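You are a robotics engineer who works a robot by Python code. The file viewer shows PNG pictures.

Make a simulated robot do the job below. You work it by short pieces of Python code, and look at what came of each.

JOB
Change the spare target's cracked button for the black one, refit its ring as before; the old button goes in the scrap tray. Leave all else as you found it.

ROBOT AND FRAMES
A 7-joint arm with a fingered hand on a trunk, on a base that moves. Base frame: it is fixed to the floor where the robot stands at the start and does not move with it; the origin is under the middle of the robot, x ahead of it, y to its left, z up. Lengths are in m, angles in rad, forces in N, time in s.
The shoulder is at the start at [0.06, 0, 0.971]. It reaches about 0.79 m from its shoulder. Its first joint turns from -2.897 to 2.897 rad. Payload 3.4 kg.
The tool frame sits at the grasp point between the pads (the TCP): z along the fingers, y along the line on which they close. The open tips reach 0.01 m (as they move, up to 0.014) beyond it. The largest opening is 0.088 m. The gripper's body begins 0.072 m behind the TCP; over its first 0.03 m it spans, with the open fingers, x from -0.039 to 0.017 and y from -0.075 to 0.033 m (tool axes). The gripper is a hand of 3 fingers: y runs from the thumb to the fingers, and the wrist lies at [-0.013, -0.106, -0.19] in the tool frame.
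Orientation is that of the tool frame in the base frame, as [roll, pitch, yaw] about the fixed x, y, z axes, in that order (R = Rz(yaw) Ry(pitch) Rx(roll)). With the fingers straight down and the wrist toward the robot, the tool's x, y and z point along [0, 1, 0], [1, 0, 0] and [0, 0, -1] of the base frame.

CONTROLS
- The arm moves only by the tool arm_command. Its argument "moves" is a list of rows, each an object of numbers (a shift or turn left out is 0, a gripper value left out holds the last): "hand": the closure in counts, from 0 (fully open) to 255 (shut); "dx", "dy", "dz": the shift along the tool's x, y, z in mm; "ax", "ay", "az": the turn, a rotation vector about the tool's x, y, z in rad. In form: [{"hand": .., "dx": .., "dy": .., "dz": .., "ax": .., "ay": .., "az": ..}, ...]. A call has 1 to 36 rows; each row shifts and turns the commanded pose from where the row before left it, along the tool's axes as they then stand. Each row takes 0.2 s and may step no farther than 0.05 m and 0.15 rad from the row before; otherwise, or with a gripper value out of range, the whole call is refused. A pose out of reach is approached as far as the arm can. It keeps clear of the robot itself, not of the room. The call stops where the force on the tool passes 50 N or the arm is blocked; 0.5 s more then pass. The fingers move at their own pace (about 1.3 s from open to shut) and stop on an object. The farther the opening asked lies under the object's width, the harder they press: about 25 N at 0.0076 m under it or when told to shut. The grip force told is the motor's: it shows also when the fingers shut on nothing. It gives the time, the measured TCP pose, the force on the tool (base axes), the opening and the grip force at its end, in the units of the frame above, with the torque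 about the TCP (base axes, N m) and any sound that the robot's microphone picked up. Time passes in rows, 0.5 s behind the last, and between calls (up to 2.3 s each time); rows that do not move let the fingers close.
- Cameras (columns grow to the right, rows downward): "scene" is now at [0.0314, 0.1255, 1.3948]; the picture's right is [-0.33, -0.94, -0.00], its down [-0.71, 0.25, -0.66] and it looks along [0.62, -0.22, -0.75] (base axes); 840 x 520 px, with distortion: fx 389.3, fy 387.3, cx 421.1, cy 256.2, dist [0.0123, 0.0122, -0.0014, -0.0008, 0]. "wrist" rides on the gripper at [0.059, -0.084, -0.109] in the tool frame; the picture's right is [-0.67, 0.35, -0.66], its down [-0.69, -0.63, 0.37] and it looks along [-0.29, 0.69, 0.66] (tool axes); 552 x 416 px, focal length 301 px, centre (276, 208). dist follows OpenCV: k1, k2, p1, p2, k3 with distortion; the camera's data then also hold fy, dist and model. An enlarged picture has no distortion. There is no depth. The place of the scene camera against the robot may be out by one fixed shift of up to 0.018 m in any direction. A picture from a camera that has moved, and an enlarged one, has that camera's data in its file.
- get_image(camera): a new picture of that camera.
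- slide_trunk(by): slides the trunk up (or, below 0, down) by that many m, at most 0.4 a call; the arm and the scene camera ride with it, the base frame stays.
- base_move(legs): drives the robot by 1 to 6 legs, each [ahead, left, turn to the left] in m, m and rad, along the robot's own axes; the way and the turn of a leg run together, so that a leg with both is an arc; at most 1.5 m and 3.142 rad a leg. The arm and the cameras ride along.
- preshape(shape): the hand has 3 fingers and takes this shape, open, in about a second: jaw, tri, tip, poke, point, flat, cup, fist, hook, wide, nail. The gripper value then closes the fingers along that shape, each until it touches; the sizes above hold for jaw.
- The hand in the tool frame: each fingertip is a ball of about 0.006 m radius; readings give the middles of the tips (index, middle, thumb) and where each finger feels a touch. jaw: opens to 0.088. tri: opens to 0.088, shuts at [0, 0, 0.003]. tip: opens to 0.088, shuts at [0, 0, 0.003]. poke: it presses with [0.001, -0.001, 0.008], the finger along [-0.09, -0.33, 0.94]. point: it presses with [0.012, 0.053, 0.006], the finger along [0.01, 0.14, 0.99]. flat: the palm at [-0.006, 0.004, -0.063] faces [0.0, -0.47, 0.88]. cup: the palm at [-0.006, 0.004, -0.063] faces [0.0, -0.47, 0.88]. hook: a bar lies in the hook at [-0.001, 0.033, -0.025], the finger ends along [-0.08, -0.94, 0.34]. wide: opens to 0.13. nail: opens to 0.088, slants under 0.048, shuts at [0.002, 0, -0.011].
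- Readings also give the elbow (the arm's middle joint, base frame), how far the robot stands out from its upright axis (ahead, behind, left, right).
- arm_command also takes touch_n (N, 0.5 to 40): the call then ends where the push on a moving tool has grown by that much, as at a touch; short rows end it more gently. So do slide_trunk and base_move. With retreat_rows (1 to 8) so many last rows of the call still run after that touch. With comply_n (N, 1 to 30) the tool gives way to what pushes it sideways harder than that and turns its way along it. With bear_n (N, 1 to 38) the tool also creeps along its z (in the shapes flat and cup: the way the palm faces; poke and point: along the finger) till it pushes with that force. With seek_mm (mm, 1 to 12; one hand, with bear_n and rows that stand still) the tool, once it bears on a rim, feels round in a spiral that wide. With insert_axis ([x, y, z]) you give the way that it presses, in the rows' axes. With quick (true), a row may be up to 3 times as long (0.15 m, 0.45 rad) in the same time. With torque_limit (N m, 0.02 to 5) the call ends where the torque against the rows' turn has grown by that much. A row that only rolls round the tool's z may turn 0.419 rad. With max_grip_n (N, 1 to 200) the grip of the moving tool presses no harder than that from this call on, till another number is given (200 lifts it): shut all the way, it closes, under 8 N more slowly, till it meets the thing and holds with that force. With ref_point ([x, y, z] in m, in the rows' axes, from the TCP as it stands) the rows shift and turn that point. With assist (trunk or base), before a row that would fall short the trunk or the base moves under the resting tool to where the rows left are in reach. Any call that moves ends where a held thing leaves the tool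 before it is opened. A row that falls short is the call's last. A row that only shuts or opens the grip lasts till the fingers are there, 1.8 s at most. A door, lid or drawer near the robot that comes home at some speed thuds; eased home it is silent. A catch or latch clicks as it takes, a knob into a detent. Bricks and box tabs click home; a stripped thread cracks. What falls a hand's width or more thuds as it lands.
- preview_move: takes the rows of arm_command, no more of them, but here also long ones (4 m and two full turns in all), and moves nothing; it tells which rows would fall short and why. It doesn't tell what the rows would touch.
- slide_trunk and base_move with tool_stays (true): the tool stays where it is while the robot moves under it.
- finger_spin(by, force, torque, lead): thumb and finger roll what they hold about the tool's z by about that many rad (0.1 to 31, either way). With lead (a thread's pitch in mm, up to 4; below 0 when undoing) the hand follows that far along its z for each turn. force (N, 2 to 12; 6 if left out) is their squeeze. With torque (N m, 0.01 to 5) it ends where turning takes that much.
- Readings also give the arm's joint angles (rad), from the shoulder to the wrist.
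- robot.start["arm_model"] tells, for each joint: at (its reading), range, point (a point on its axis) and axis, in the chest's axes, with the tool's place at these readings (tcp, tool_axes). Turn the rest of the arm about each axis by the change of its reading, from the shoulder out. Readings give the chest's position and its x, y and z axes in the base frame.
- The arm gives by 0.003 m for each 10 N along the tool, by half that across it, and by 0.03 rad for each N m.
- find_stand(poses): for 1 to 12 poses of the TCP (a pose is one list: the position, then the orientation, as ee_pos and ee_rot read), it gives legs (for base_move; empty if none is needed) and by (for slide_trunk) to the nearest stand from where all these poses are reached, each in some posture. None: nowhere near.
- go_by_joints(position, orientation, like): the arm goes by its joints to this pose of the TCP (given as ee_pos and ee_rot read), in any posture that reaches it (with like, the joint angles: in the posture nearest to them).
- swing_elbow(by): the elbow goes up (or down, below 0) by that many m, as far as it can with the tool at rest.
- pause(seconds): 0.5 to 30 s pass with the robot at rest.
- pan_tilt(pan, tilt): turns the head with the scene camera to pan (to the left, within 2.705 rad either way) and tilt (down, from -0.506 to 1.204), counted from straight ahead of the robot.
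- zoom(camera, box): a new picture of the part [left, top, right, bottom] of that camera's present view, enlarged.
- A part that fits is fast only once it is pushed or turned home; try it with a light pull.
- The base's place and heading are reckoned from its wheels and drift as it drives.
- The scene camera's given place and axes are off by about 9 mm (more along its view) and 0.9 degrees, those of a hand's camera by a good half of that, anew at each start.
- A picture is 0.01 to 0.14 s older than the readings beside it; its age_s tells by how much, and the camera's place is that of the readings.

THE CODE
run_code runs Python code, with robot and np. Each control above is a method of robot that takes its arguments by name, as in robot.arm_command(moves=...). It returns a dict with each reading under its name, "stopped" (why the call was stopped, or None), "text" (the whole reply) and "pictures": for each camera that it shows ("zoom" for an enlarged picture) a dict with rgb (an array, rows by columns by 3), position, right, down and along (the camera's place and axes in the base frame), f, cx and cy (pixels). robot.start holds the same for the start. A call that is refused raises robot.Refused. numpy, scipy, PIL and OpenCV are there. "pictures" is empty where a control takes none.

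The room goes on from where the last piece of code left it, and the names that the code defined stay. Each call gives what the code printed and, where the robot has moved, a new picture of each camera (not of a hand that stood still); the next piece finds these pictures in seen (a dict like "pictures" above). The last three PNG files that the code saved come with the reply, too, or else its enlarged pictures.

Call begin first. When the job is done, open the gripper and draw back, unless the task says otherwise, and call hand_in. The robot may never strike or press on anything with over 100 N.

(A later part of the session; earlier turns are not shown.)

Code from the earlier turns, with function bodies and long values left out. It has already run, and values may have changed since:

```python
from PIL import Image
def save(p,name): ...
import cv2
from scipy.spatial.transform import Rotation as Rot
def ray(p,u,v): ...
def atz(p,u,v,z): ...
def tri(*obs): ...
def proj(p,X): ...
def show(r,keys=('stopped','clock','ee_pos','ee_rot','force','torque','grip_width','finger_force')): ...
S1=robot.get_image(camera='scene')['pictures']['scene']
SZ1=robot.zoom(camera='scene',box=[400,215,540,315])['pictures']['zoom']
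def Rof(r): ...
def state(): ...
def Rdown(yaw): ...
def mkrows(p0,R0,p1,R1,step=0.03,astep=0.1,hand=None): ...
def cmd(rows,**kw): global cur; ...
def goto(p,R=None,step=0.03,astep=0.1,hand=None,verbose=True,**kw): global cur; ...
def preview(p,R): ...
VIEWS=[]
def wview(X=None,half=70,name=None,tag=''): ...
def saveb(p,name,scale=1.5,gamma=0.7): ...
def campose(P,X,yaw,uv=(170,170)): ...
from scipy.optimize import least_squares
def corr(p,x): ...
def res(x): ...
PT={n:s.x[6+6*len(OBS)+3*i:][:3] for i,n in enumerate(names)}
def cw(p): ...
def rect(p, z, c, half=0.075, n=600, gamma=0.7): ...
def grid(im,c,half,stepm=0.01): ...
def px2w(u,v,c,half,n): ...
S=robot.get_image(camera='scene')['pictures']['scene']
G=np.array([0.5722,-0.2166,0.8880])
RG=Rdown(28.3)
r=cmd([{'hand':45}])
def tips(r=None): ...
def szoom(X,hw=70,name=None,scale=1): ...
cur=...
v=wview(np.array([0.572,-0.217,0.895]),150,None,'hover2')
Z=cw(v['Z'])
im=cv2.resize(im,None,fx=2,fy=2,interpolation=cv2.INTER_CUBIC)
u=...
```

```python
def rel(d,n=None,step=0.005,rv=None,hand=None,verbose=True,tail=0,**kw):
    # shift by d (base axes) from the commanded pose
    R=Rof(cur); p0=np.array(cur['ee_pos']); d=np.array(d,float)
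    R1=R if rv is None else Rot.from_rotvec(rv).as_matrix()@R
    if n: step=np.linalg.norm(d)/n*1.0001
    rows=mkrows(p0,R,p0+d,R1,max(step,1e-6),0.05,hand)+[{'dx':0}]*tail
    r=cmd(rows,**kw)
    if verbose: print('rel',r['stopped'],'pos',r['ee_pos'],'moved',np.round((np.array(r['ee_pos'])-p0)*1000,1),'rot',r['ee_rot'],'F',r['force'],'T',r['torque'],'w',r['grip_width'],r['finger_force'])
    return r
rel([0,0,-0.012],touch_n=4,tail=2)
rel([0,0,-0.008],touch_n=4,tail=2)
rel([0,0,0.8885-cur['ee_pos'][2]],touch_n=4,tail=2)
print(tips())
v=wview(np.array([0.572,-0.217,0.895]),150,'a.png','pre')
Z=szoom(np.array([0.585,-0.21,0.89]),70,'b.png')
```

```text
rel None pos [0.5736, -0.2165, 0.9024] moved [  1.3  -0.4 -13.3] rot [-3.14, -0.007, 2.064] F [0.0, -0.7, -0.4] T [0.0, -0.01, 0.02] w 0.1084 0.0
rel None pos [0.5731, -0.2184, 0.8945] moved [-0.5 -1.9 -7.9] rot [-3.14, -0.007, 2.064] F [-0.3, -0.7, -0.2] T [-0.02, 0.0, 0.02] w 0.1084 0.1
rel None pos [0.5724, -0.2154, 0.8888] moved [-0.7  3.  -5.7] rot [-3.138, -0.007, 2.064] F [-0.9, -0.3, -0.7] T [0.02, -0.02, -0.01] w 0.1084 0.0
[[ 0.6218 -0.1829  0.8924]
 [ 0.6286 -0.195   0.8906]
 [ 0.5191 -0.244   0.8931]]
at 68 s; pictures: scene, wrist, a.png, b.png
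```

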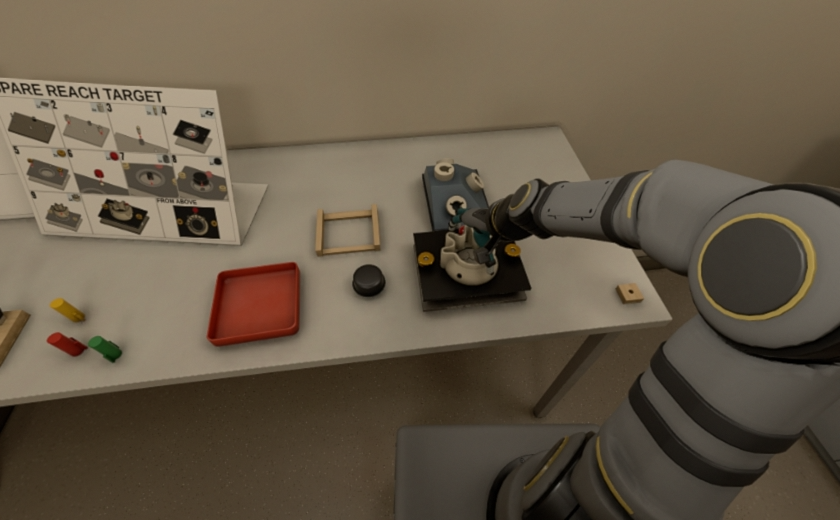

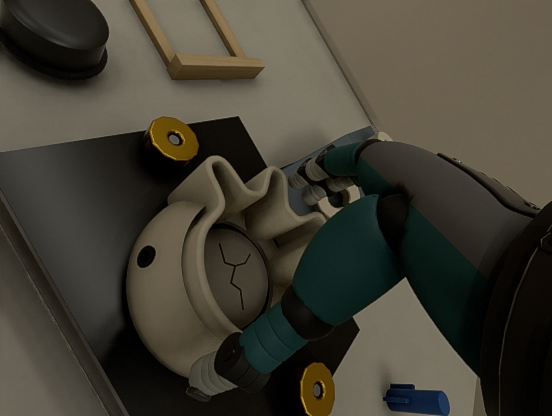

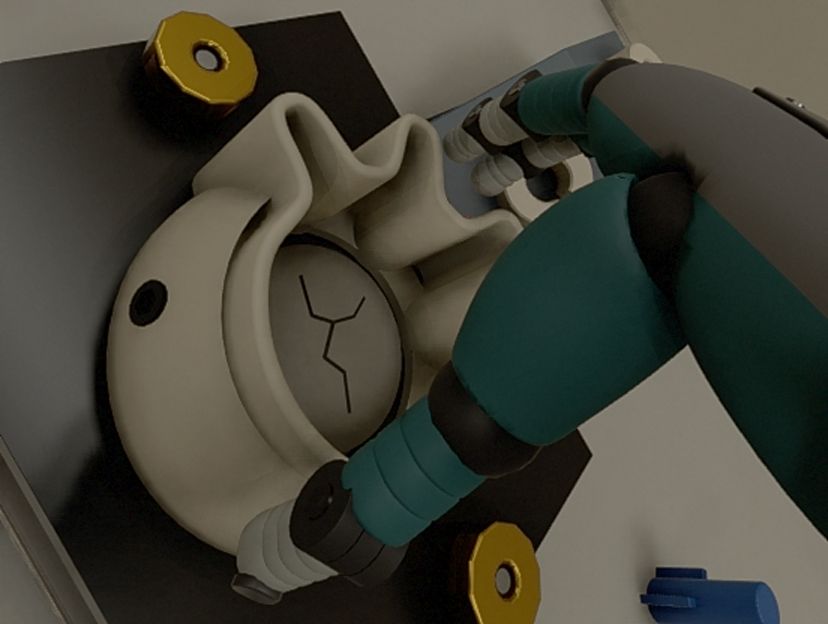

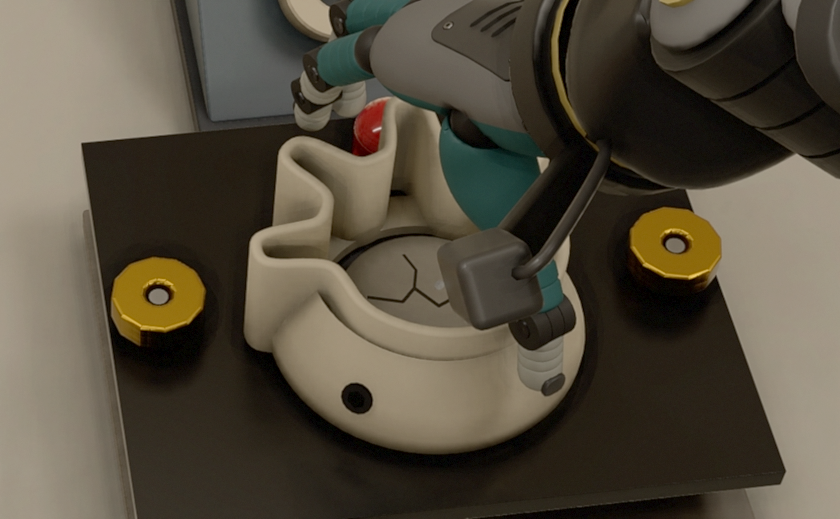

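```python
rel([0,-0.0008,-0.0015],touch_n=4,tail=2)
r=cmd([{'hand':70}],max_grip_n=6); print(r['fingertips'],r['grip_width'],r['finger_force'],r['force'])
r=cmd([{'hand':255},{'hand':255}],max_grip_n=6); print(r['text'])
print(tips())
v=wview(np.array([0.572,-0.217,0.895]),150,'a.png','grip')
Z=szoom(np.array([0.585,-0.21,0.89]),70,'b.png')
```

```text
rel None pos [0.5733, -0.2179, 0.8871] moved [ 0.9 -2.5 -1.7] rot [-3.14, -0.007, 2.064] F [1.3, 1.3, 0.2] T [0.01, 0.0, 0.01] w 0.1084 0.0
[[0.0048, 0.053, 0.0006], [-0.0094, 0.0533, 0.0027], [0.0003, -0.0529, -0.0001]] 0.0941 0.0 [-0.1, -0.4, 0.1]
clock: 71.6
ee_pos: [0.5733, -0.2177, 0.8899]
ee_rot: [-3.138, -0.007, 2.064]
force: [1.1, 1.8, 2.0]
mean force: [0.29, 0.35, 1.22]
torque: [0.0, 0.02, 0.01]
grip_width: 0.0838
finger_force: 6.1
shape: wide
fingertips: [[0.0044, 0.0471, 0.0031], [-0.0091, 0.0443, 0.0022], [0.0003, -0.0529, -0.0001]]
touch: [[0.0057, 0.0392, -0.0083], [-0.0128, 0.042, 0.0031], [-0.0003, -0.0447, -0.008]]
joint angles: [0.822, 0.316, 0.869, 2.161, 0.377, 0.227, -0.888]
elbow: [0.2442, -0.3327, 1.2708]
joints allow a turn about the tool's z of: [0.175, -3.142]
trunk travel left (down, up): [-0.503, 0.087]
robot x, y, heading: [0.0987, -0.2753, -0.005]
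stands out: [0.537, 0.257, 0.255, 0.255]
chest position: [0.098, -0.2729, 1.0304]
chest axes: [[1.0, -0.0045, 0.0004], [0.0045, 1.0, -0.0006], [-0.0004, 0.0006, 1.0]]
head pan, tilt: [-0.002, 0.901]
[[ 0.6127 -0.1915  0.8867]
 [ 0.6166 -0.2047  0.8875]
 [ 0.5266 -0.2425  0.8902]]
at 72 s; pictures: scene, wrist, a.png, b.png
```

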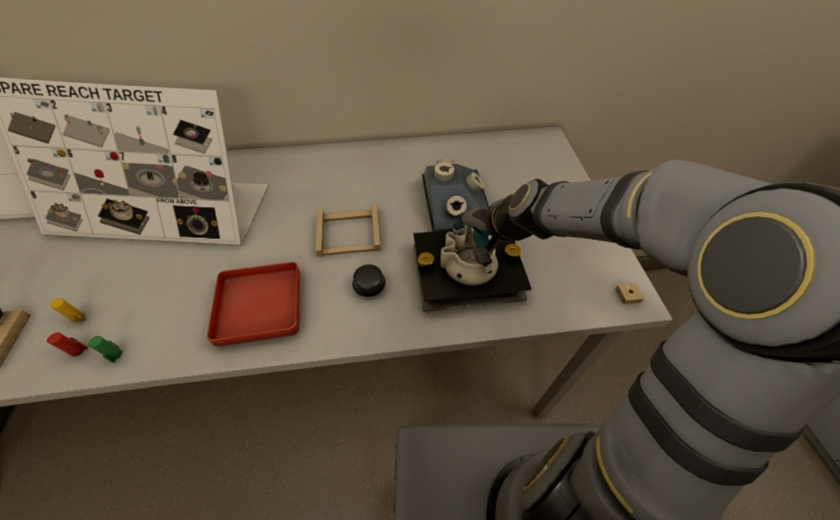

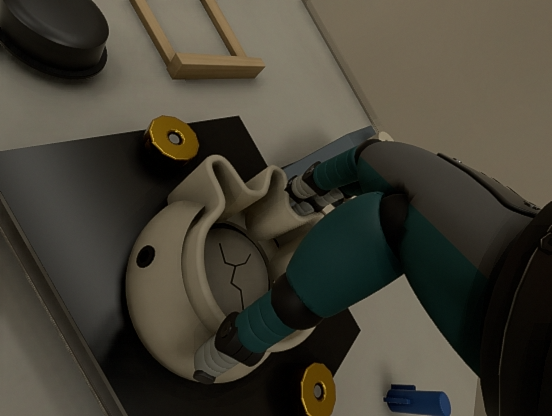

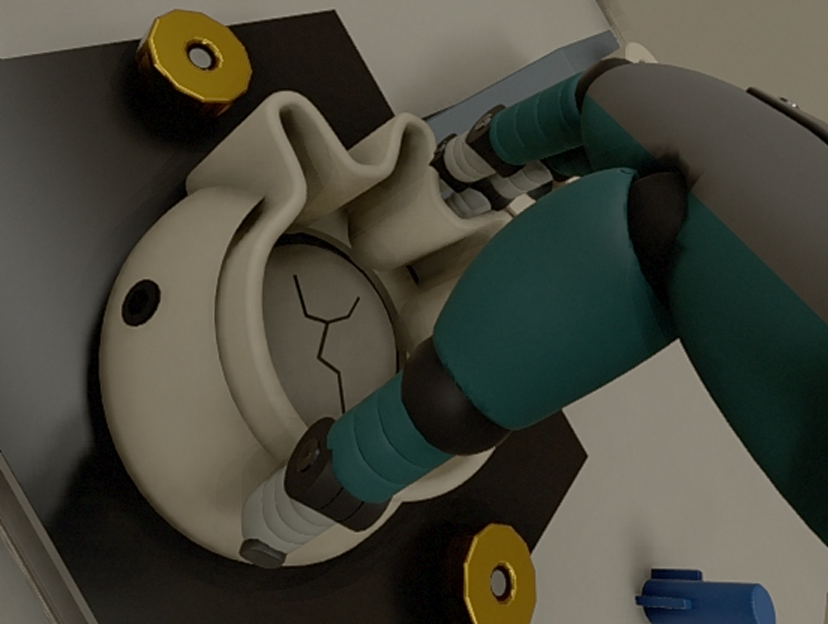

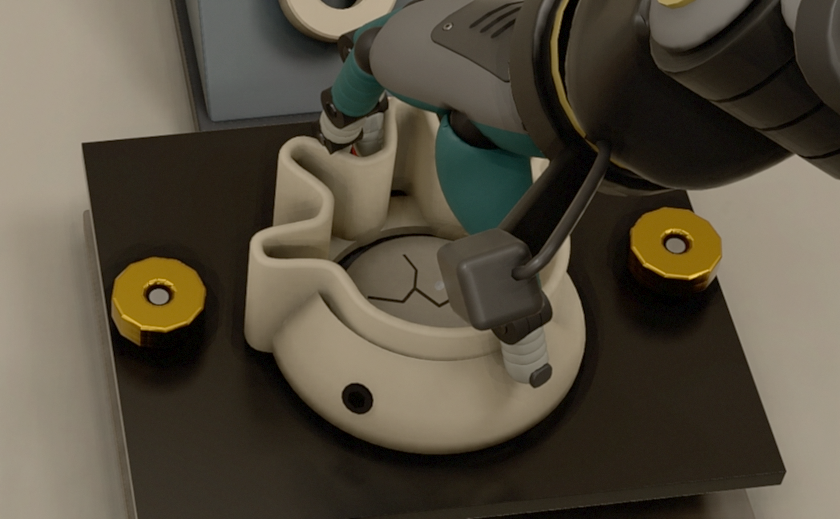

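```python
def brief(r=None):
    r=r or cur
    print({k:r.get(k) for k in ('stopped','ee_pos','ee_rot','force','mean force','torque','grip_width','finger_force','fingertips','touch','sound') if k in r})
r=cmd([{'hand':255}]*4,max_grip_n=15); brief()
cur=robot.pause(seconds=1.5); brief()
print(tips())
v=wview(np.array([0.572,-0.217,0.895]),150,'a.png','grip')
Z=szoom(np.array([0.585,-0.21,0.89]),70,'b.png')
```

```text
{'stopped': None, 'ee_pos': [0.5717, -0.2174, 0.888], 'ee_rot': [-3.137, -0.006, 2.064], 'force': [0.3, 1.8, 4.0], 'mean force': [-0.15, 0.87, 3.6], 'torque': [-0.01, 0.13, 0.01], 'grip_width': 0.0805, 'finger_force': 14.9, 'fingertips': [[0.0052, 0.043, 0.0046], [-0.0097, 0.0435, 0.002], [0.0006, -0.0508, 0.0016]], 'touch': [[0.0053, 0.0387, -0.0083], [-0.0105, 0.0396, 0.003], [0.0004, -0.0441, -0.0072]]}
{'stopped': None, 'ee_pos': [0.5717, -0.2174, 0.888], 'ee_rot': [-3.137, -0.006, 2.065], 'force': [0.1, 1.6, 4.4], 'mean force': [-0.05, 1.3, 3.85], 'torque': [-0.04, 0.14, 0.02], 'grip_width': 0.0805, 'finger_force': 15.0, 'fingertips': [[0.0052, 0.043, 0.0046], [-0.0097, 0.0435, 0.002], [0.0006, -0.0508, 0.0016]], 'touch': [[0.0059, 0.0382, -0.0077], [-0.0104, 0.0408, 0.0034], [0.0002, -0.0431, -0.0065]]}
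[[ 0.6071 -0.1924  0.8832]
 [ 0.6146 -0.2053  0.8857]
 [ 0.5267 -0.241   0.8866]]
at 74 s; pictures: scene, wrist, a.png, b.png
```

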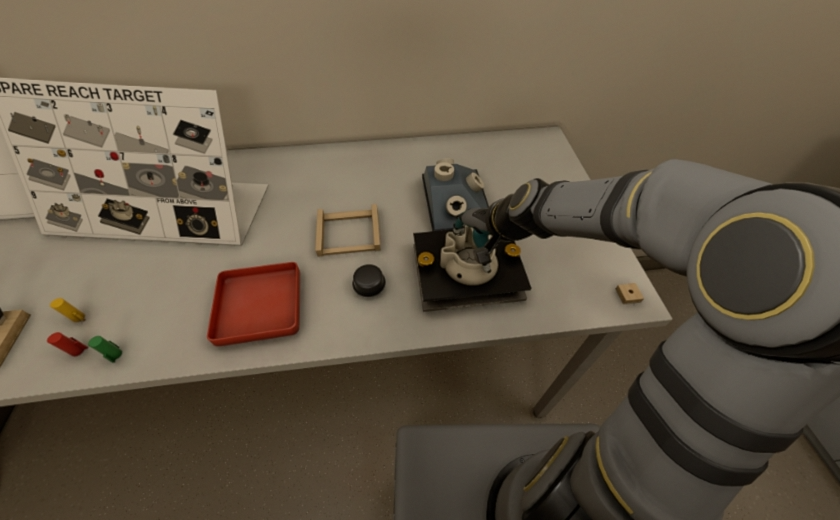

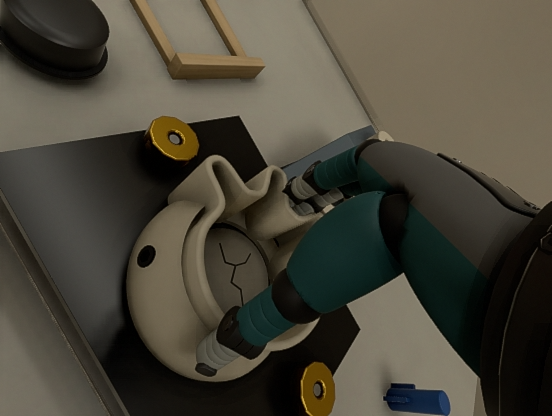

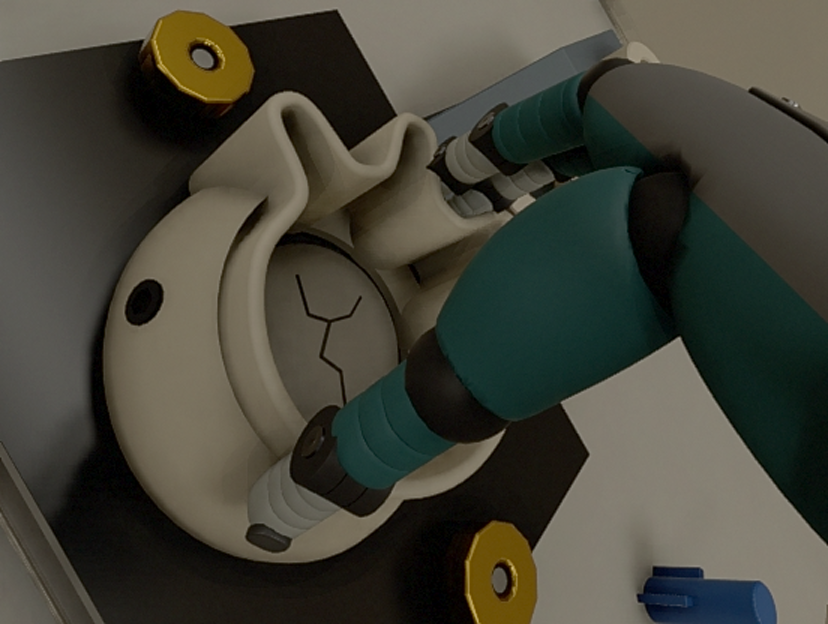

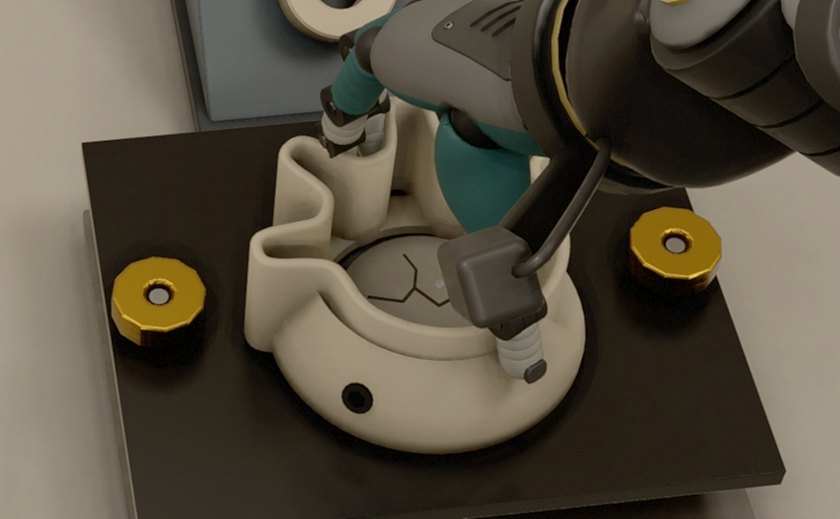

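```python
SEAT=dict(pos=np.array(cur['ee_pos']),R=Rof(cur),view=VIEWS[-1],tips=cur['fingertips'])
for i in range(4):
    r=rel([0,0,0.002],n=2,tail=3,touch_n=12); print('   ',r.get('mean force'),r.get('touch'),[l for l in r['text'].split('\n') if 'sound' in l or 'heard' in l])
    if r['stopped']: break
v=wview(np.array([0.572,-0.217,0.895]),150,'a.png','pull')
Z=szoom(np.array([0.585,-0.21,0.86]),85,'b.png')
```

```text
rel None pos [0.5719, -0.2175, 0.8882] moved [ 0.2 -0.1  0.2] rot [-3.136, -0.007, 2.062] F [-1.0, 1.8, -1.3] T [-0.03, 0.05, -0.03] w 0.0822 15.3
    [-1.05, 1.99, -0.53] [[0.0058, 0.0395, -0.0053], [-0.0096, 0.0399, 0.0028], [0.0006, -0.0436, -0.0067]] []
rel None pos [0.5732, -0.2172, 0.8916] moved [1.3 0.3 3.4] rot [-3.138, -0.007, 2.062] F [0.0, 0.0, -0.8] T [0.0, 0.01, -0.01] w 0.0805 15.4
    [-1.04, 1.56, -3.69] [[0.0058, 0.0386, -0.0055], [-0.0092, 0.0392, 0.0026], [-0.0011, -0.0446, -0.0066]] ['heard: pop']
rel None pos [0.5731, -0.2182, 0.8935] moved [-0.1 -1.   1.9] rot [-3.14, -0.006, 2.065] F [-0.4, 0.7, 0.1] T [0.01, 0.03, 0.02] w 0.0823 14.7
    [-0.25, 0.48, -0.72] [[0.0049, 0.0397, -0.0057], [-0.009, 0.0387, 0.003], [-0.0002, -0.0441, -0.0075]] []
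rel None pos [0.5724, -0.2185, 0.8951] moved [-0.7 -0.3  1.6] rot [-3.14, -0.006, 2.065] F [1.1, 0.3, -0.8] T [0.05, -0.01, -0.01] w 0.0825 15.6
    [-0.32, 0.5, -0.48] [[0.0052, 0.0385, -0.0058], [-0.0101, 0.0384, 0.0046], [0.0, -0.0455, -0.0078]] []
at 79 s; pictures: scene, wrist, a.png, b.png
```

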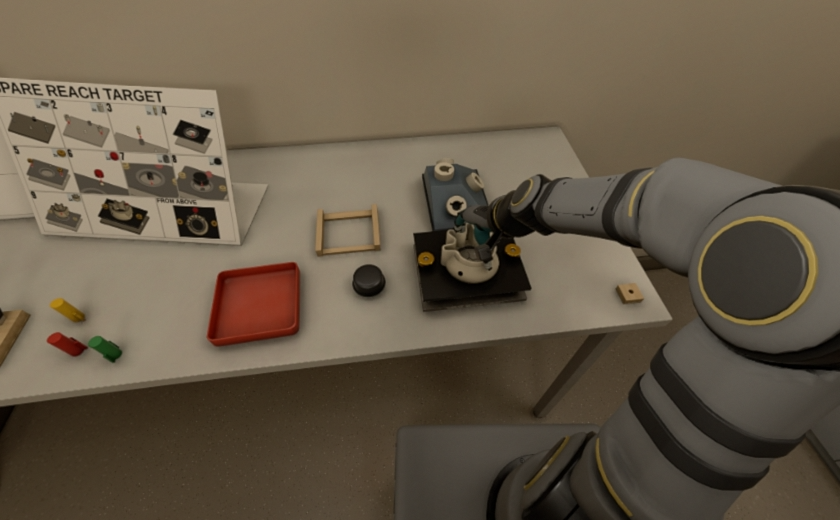

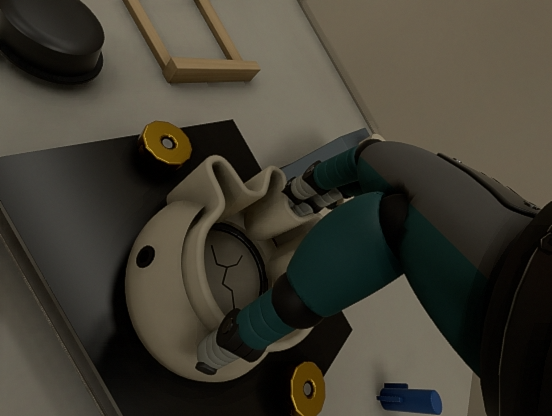

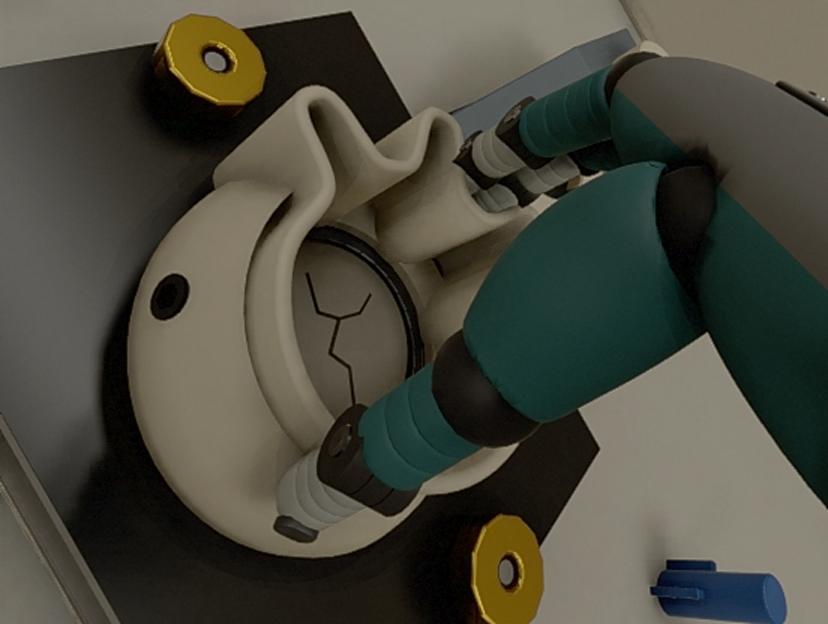

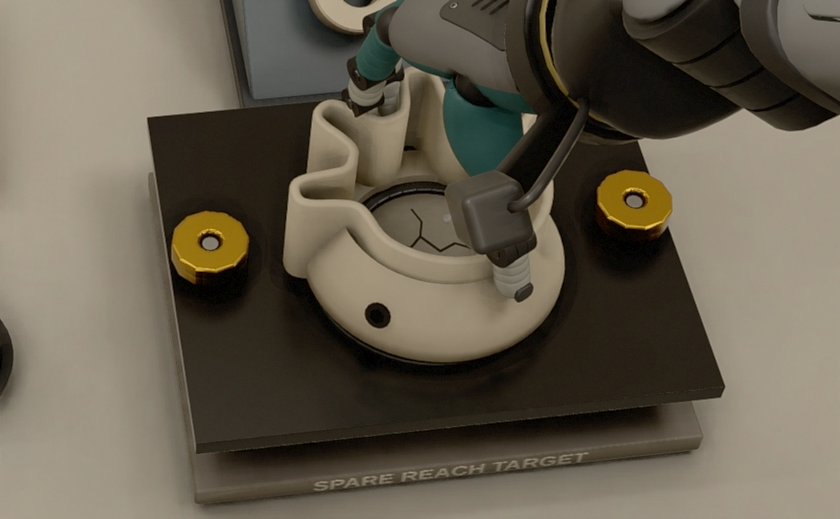

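```python
r=rel([0,0,0.015],step=0.003,tail=2,touch_n=6)
r=rel([0,0,0.04],step=0.008,tail=2,touch_n=6); brief()
v=wview(np.array([0.572,-0.217,0.90]),190,'a.png','lift')
Z=szoom(np.array([0.585,-0.21,0.885]),85,'b.png')
```

```text
rel None pos [0.5724, -0.2187, 0.9104] moved [ 0.  -0.2 15.3] rot [-3.14, -0.006, 2.065] F [-0.2, -0.1, -0.7] T [0.0, 0.0, 0.02] w 0.0802 14.9
rel None pos [0.5734, -0.2192, 0.9514] moved [ 1.  -0.5 41. ] rot [-3.14, -0.006, 2.065] F [0.2, -0.4, -0.3] T [0.0, 0.01, -0.01] w 0.0801 15.0
{'stopped': None, 'ee_pos': [0.5734, -0.2192, 0.9514], 'ee_rot': [-3.14, -0.006, 2.065], 'force': [0.2, -0.4, -0.3], 'mean force': [-0.03, 0.51, -0.38], 'torque': [0.0, 0.01, -0.01], 'grip_width': 0.0801, 'finger_force': 15.0, 'fingertips': [[0.0038, 0.0395, 0.0043], [-0.0093, 0.0406, 0.0036], [0.0002, -0.0501, 0.0017]], 'touch': [[0.0049, 0.0378, 0.0003], [-0.0107, 0.0377, 0.0047], [-0.001, -0.0462, -0.0002]]}
at 83 s; pictures: scene, wrist, a.png, b.png
```

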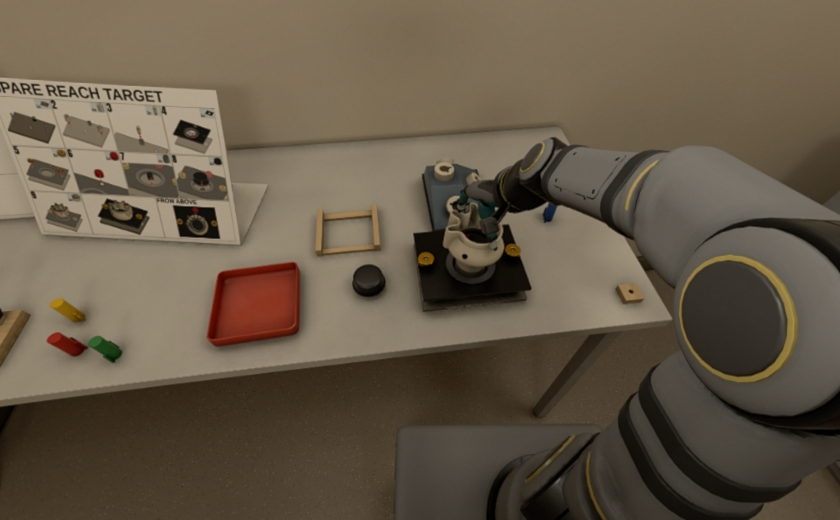

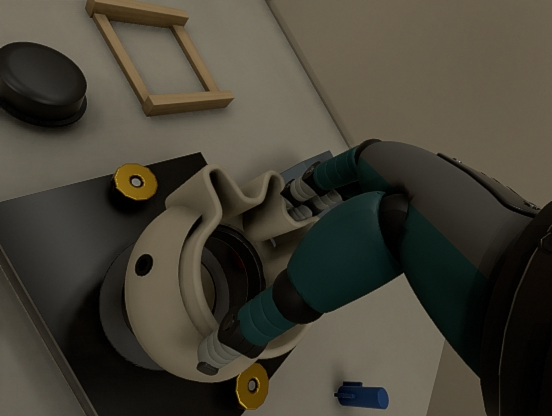

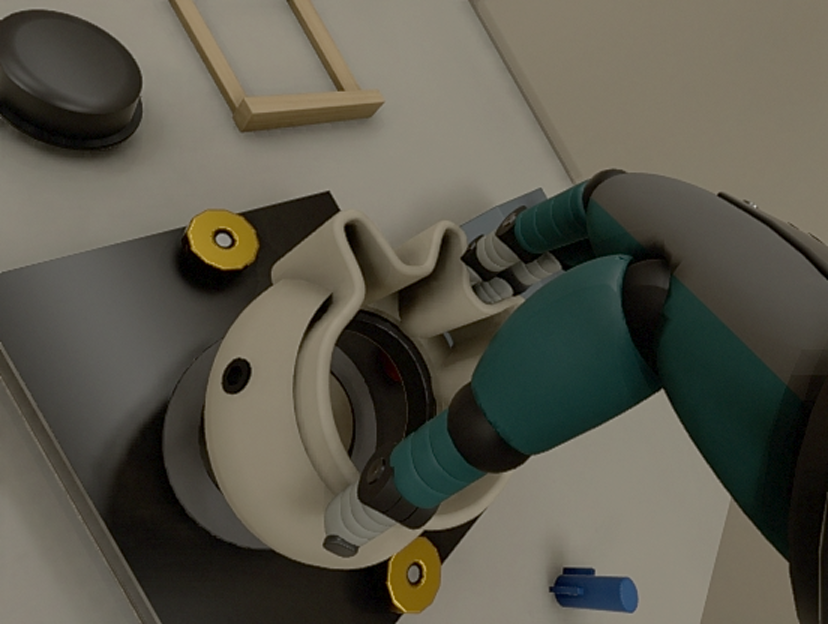

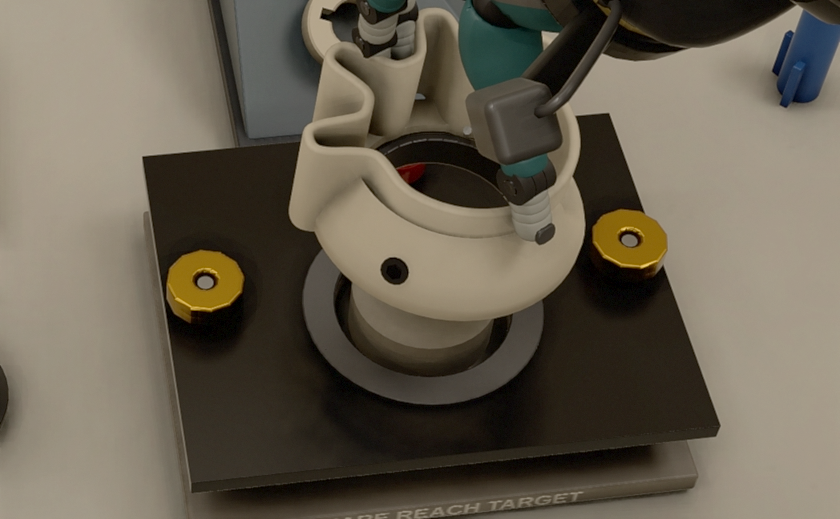

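```python
so=dict(nutL=(191,226),nutR=(641,181),FL=(125,93),FR=(618,47),J=(414,219),A=(373,227),B=(478,234),Cc=(404,190),dot=(364,315))
def rs(x):
    q=corr(SZ1,x)
    return np.concatenate([(proj(q,PT[n])[0]-uv)/1.0 for n,uv in so.items()]+[x[:3]/0.015,x[3:]/0.012])
s=least_squares(rs,np.zeros(6)); HS=s.x; print(HS,s.cost)
def cs(p): return corr(p,HS)
for k,uv in {'woodnut':(630,297),'peg':(547,220),'tableNR':(670,319),'tableN':(420,350),'spot':(575,275),'btn':(368,284),'trayA':(219,271),'trayB':(299,263),'trayC':(299,331),'trayD':(208,343)}.items():
    print(k,atz(cs(S1),*uv,0.80))
for k,uv in {'baseNL':(176,495),'baseNR':(712,432)}.items(): print(k,atz(cs(SZ1),*uv,0.81))
print(tri((cs(SZ1),176,439),(cw(VIEWS[0]['W']),74,194)), tri((cs(SZ1),176,493),(cw(VIEWS[0]['W']),68,207)))
```

```text
[ 0.0025  0.0022 -0.0015 -0.0191  0.0076  0.0085] 4.121247626744879
woodnut [ 0.5188 -0.5306  0.8   ]
peg [ 0.7244 -0.4135  0.8   ]
tableNR [ 0.4701 -0.5877  0.8   ]
tableN [ 0.4156 -0.1218  0.8   ]
spot [ 0.5724 -0.4379  0.8   ]
btn [ 0.5576 -0.0205  0.8   ]
trayA [0.5942 0.2832 0.8   ]
trayB [0.612  0.1254 0.8   ]
trayC [0.4566 0.0986 0.8   ]
trayD [0.436  0.2557 0.8   ]
baseNL [ 0.4902 -0.1281  0.81  ]
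baseNR [ 0.5134 -0.3267  0.81  ]
(array([ 0.4913, -0.1283,  0.8464]), [0.0005, 0.0005]) (array([ 0.4921, -0.1279,  0.8088]), [0.0004, 0.0004])
at 83 s; pictures: none, as the robot has not moved
```

```python
print(preview([0.585,-0.44,0.85],Rof(cur)))
r=rel([0.012,-0.22,0.0],step=0.012,tail=2); brief()
r=rel([0,0,-0.07],step=0.008,tail=2,touch_n=4); brief()
v=wview(np.array(cur['ee_pos']),190,'a.png','carry')
Z=szoom(np.array([0.585,-0.44,0.84]),85,'b.png')
```

```text
every row is in reach
fingertips at the last pose, as now bent (base frame): [[0.618, -0.416, 0.845], [0.625, -0.427, 0.845], [0.54, -0.463, 0.848]]
rel None pos [0.5866, -0.4364, 0.9522] moved [  13.2 -217.2    0.8] rot [-3.14, -0.006, 2.065] F [0.2, -0.5, -1.1] T [-0.03, 0.04, 0.02] w 0.0757 14.9
{'stopped': None, 'ee_pos': [0.5866, -0.4364, 0.9522], 'ee_rot': [-3.14, -0.006, 2.065], 'force': [0.2, -0.5, -1.1], 'mean force': [-0.1, -0.13, -0.53], 'torque': [-0.03, 0.04, 0.02], 'grip_width': 0.0757, 'finger_force': 14.9, 'fingertips': [[0.0038, 0.0395, 0.0043], [-0.0088, 0.0421, 0.0037], [-0.0006, -0.0504, 0.0013]], 'touch': [[0.005, 0.0381, 0.0], [-0.0098, 0.0375, 0.0042], [-0.0004, -0.0453, -0.0015]]}
rel None pos [0.5859, -0.4361, 0.8816] moved [ -0.7   0.3 -70.6] rot [-3.14, -0.006, 2.065] F [0.4, 0.5, 0.0] T [-0.03, 0.01, -0.03] w 0.0812 15.0
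{'stopped': None, 'ee_pos': [0.5859, -0.4361, 0.8816], 'ee_rot': [-3.14, -0.006, 2.065], 'force': [0.4, 0.5, 0.0], 'mean force': [0.03, 0.06, -0.84], 'torque': [-0.03, 0.01, -0.03], 'grip_width': 0.0812, 'finger_force': 15.0, 'fingertips': [[0.0038, 0.0395, 0.0043], [-0.0088, 0.0421, 0.0037], [-0.0006, -0.0504, 0.0013]], 'touch': [[0.0044, 0.0375, -0.0005], [-0.01, 0.038, 0.0045], [-0.0011, -0.0464, 0.0004]]}
at 92 s; pictures: scene, wrist, a.png, b.png
```

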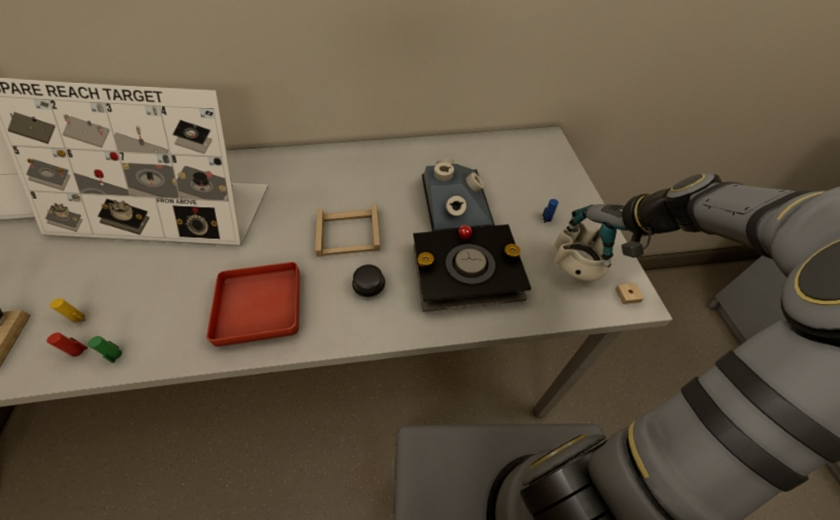

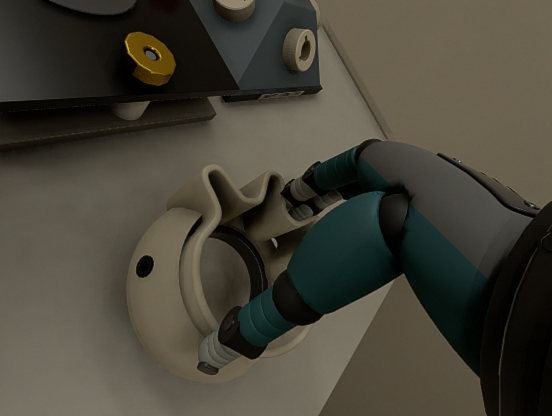

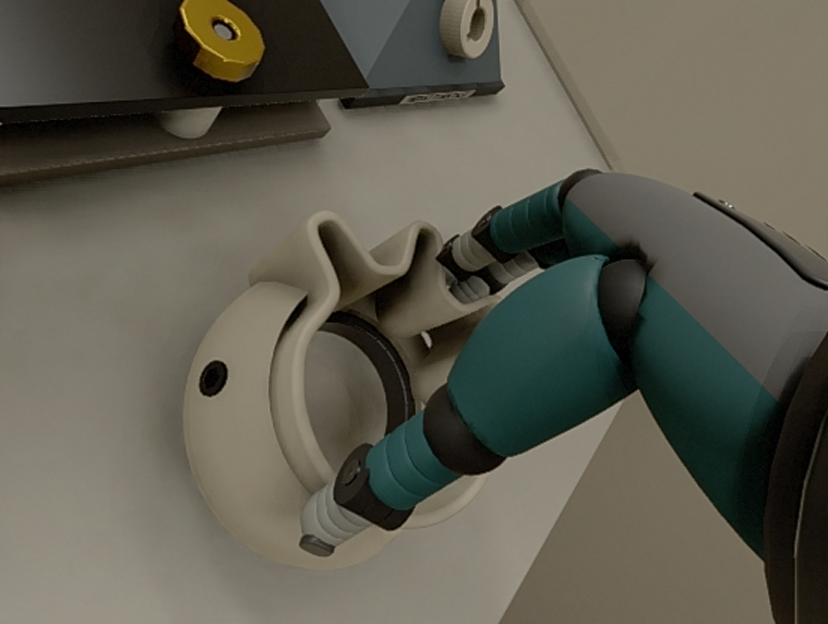

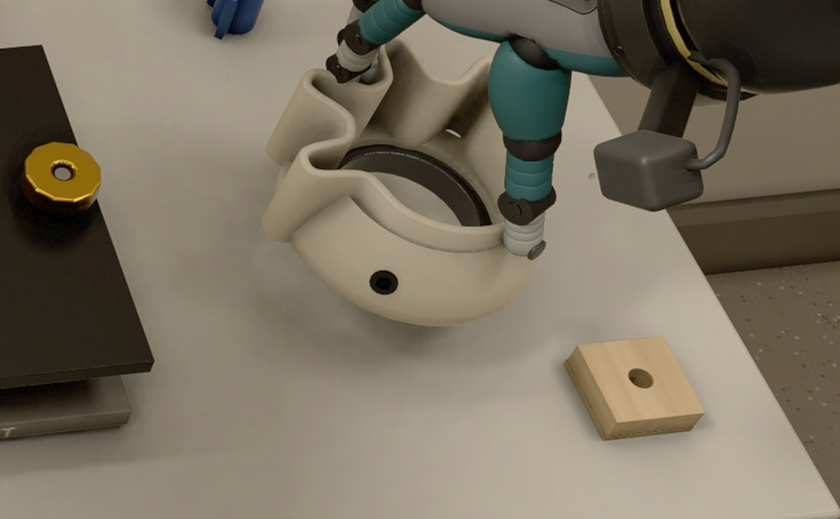

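```python
r=rel([0,0,-0.02],step=0.004,tail=2,touch_n=3)
if not r['stopped']:
    r=rel([0,0,-0.02],step=0.0015,tail=2,touch_n=2.5)
cur=robot.pause(seconds=1); brief()
v=wview(np.array(cur['ee_pos']),190,'a.png','down')
Z=szoom(np.array([0.585,-0.44,0.83]),70,'b.png')
```

```text
rel None pos [0.5857, -0.4374, 0.8623] moved [ -0.2  -1.3 -19.3] rot [-3.14, -0.006, 2.065] F [0.7, -0.1, -0.6] T [-0.02, 0.01, 0.01] w 0.0755 15.1
rel stopped in row 10: the force on the tool changed by as much as was asked; the commanded pose now lies on the row's line, as far along as the tool got pos [0.5843, -0.4367, 0.8532] moved [-1.4  0.7 -9.1] rot [-3.138, -0.008, 2.064] F [-0.7, 1.3, 2.3] T [-0.04, 0.1, 0.0] w 0.0823 14.2
{'stopped': None, 'ee_pos': [0.5847, -0.4367, 0.8535], 'ee_rot': [-3.136, -0.008, 2.064], 'force': [-0.3, 0.7, 2.4], 'mean force': [-0.37, 0.5, 2.47], 'torque': [-0.07, 0.13, -0.04], 'grip_width': 0.0814, 'finger_force': 14.8, 'fingertips': [[0.0049, 0.0401, 0.0052], [-0.0097, 0.0404, 0.0042], [-0.0015, -0.051, 0.0005]], 'touch': [[0.0059, 0.0371, -0.0027], [-0.0088, 0.0376, 0.0039], [-0.0009, -0.0454, -0.0013]]}
at 97 s; pictures: scene, wrist, a.png, b.png
```

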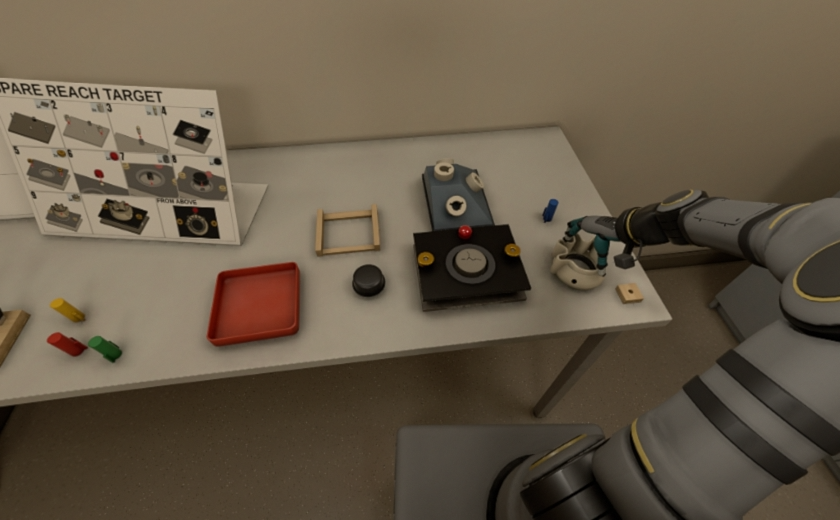

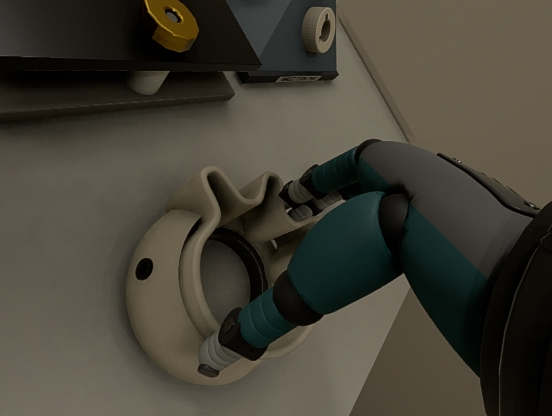

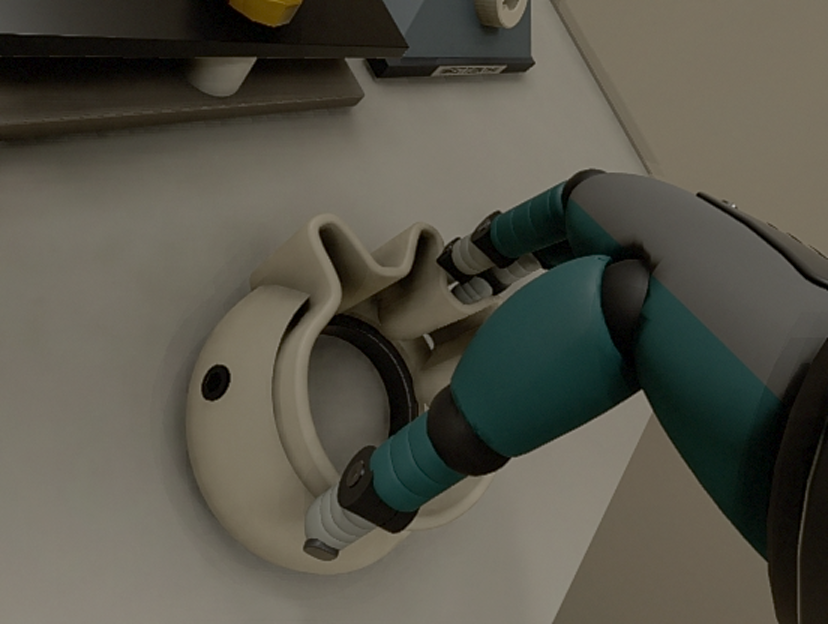

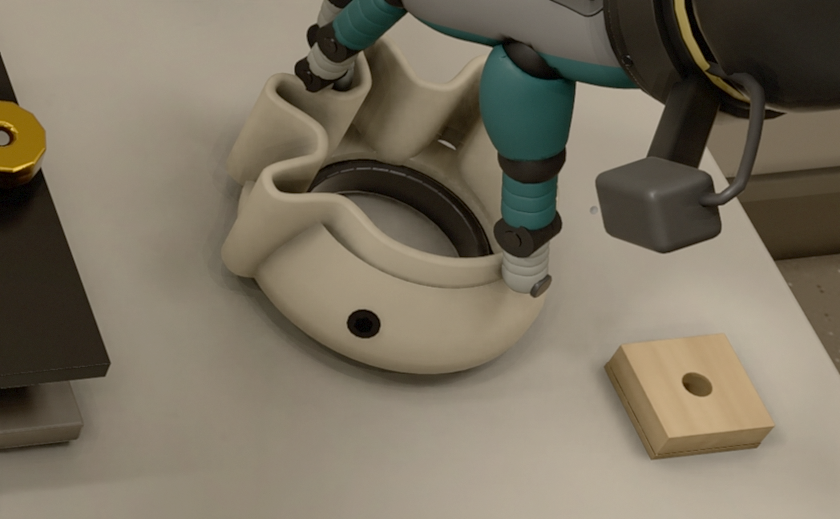

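```python
PARK=dict(pos=np.array(cur['ee_pos']),R=Rof(cur))
r=cmd([{'hand':75}]); brief()
r=cmd([{'hand':45}]); brief()
r=rel([0,0,0.03],step=0.006,tail=1,touch_n=4)
v=wview(np.array([0.585,-0.44,0.84]),150,'a.png','parked'); VP0=v
r=rel([0,0,0.09],step=0.02,tail=1)
Z=szoom(np.array([0.57,-0.22,0.85]),45,'b.png'); SZopen=Z
Z=szoom(np.array([0.585,-0.44,0.83]),50,'c.png')
```

```text
{'stopped': None, 'ee_pos': [0.5845, -0.437, 0.8527], 'ee_rot': [-3.14, -0.007, 2.065], 'force': [-0.8, 0.2, 0.3], 'mean force': [0.02, 0.05, 0.85], 'torque': [0.0, 0.0, -0.02], 'grip_width': 0.0883, 'finger_force': 0.0, 'fingertips': [[0.0049, 0.0442, 0.0044], [-0.0092, 0.0458, 0.0045], [-0.001, -0.0541, 0.0002]], 'touch': [None, None, [-0.0011, -0.0466, -0.0023]]}
{'stopped': None, 'ee_pos': [0.5846, -0.4369, 0.8526], 'ee_rot': [-3.14, -0.007, 2.065], 'force': [-0.5, 0.1, 0.2], 'mean force': [-0.01, 0.08, 0.22], 'torque': [0.01, -0.01, 0.0], 'grip_width': 0.105, 'finger_force': 0.2, 'fingertips': [[0.0045, 0.0579, -0.0026], [-0.0089, 0.0579, -0.0024], [-0.0005, -0.0605, -0.0043]]}
rel None pos [0.5853, -0.4366, 0.8816] moved [ 0.7  0.3 29. ] rot [-3.14, -0.007, 2.065] F [0.5, -0.5, 0.9] T [-0.01, 0.07, -0.01] w 0.1051 0.0
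rel None pos [0.5865, -0.4362, 0.9721] moved [ 1.2  0.4 90.5] rot [-3.14, -0.007, 2.065] F [-0.4, 0.0, -0.1] T [0.0, 0.0, 0.02] w 0.1051 0.2
at 103 s; pictures: scene, wrist, a.png, b.png, c.png
```

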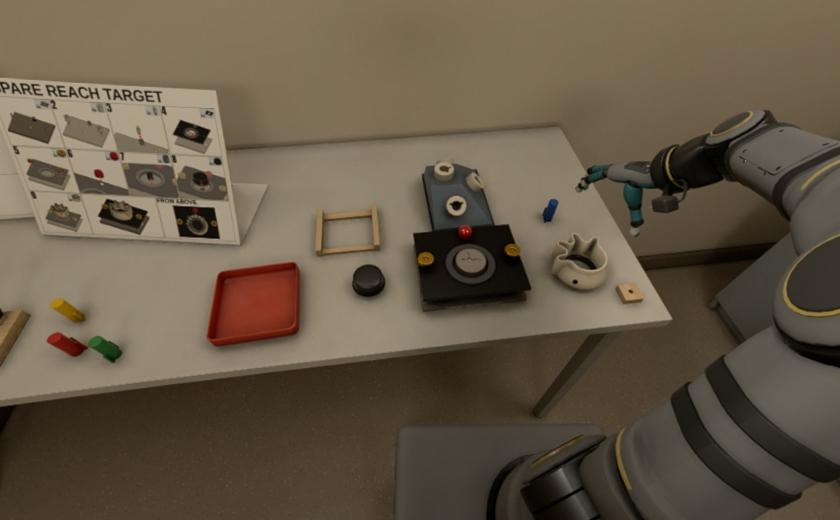

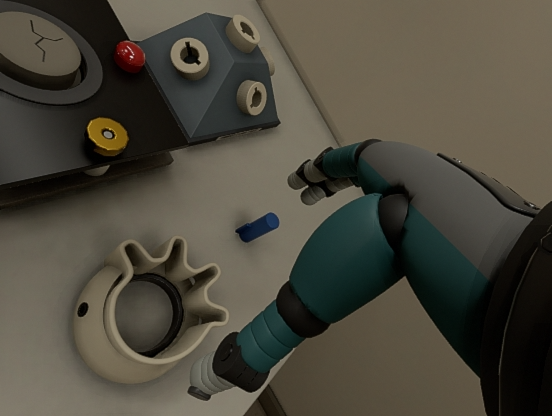

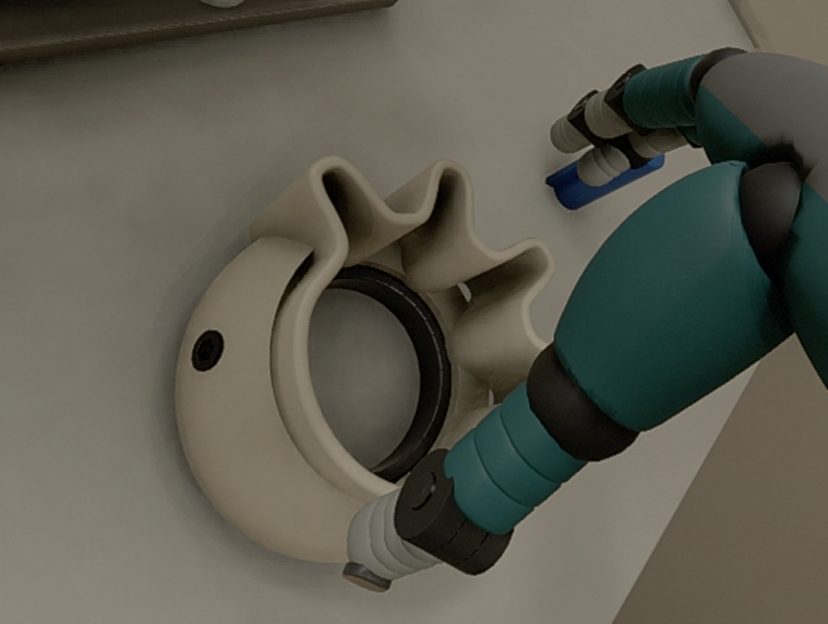

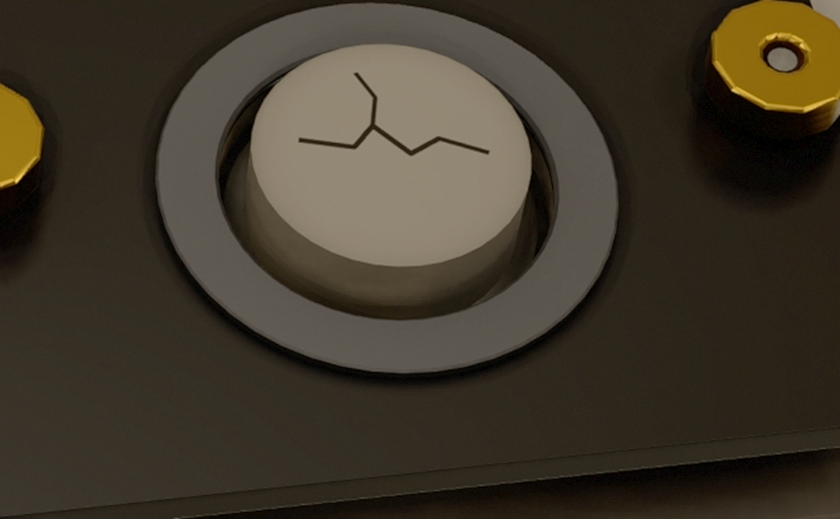

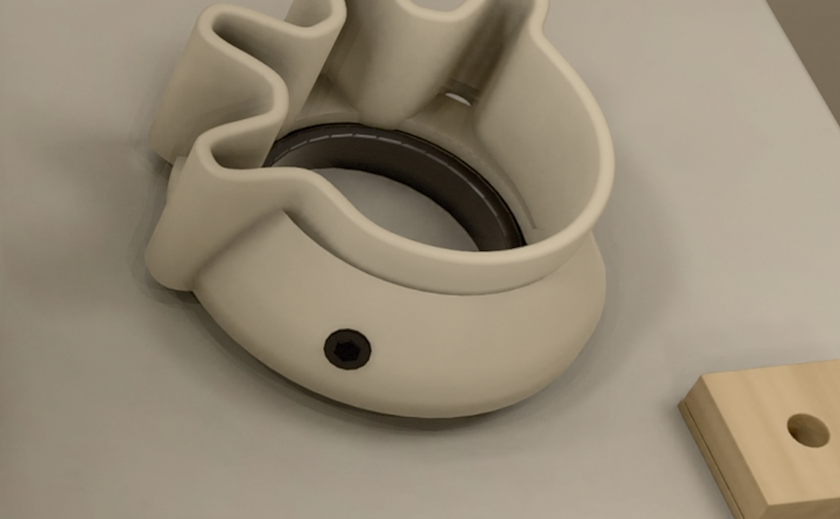

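```python
cur=robot.preshape(shape='jaw')
def goto2(p,R,**kw):
    r=goto(p,R,**kw)
    return r
B0=np.array([0.568,-0.220,0.856]); BK=np.array([0.556,-0.02,0.815])
goto([0.60,-0.33,1.01],Rdown(45))
p,R,a=campose([0.568,-0.220,1.12],B0,45,(135,215)); print(p,a,preview(p,R))
goto(p,R); cur=state()
VT=wview(B0,80,'a.png','top_old'); VTw=wview(B0,150,None,'top_old_w')
a=grid(rect(cw(VT['Z']),0.850,B0,0.06,960),B0,0.06); Image.fromarray(a).save('a.png')
p,R,a=campose([0.556,-0.02,1.10],BK,60,(135,215)); print(p,a,preview(p,R))
goto(p,R); cur=state()
VK=wview(BK,70,'b.png','top_black')
a=grid(rect(cw(VK['Z']),0.81,BK,0.06,960),BK,0.06); Image.fromarray(a).save('b.png')
```

```text
-> None pos [0.5992, -0.3295, 1.0107] err [-0.8  0.5  0.7] rot [-0.1   0.19 -0.07] F [0.1, 0.7, 0.3] w 0.0835 0.1
[ 0.6264 -0.2466  0.9834] 27.888067828901594 every row is in reach
fingertips at the last pose, as now bent (base frame): [[0.654, -0.214, 0.957], [0.664, -0.224, 0.956], [0.595, -0.28, 1.005]]
-> None pos [0.625, -0.248, 0.9824] err [-1.4 -1.4 -1. ] rot [ 0.   -0.16 -0.1 ] F [-0.5, 0.9, -0.3] w 0.0835 0.1
[ 0.6192 -0.0306  0.9634] 27.888067828901594 every row is in reach
fingertips at the last pose, as now bent (base frame): [[0.639, 0.009, 0.938], [0.651, 0.001, 0.937], [0.599, -0.07, 0.986]]
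-> None pos [0.6234, -0.031, 0.9625] err [ 4.2 -0.4 -0.9] rot [-0.16 -0.17 -0.14] F [0.4, -0.1, -0.5] w 0.0835 0.0
at 110 s; pictures: scene, wrist, a.png, b.png
```

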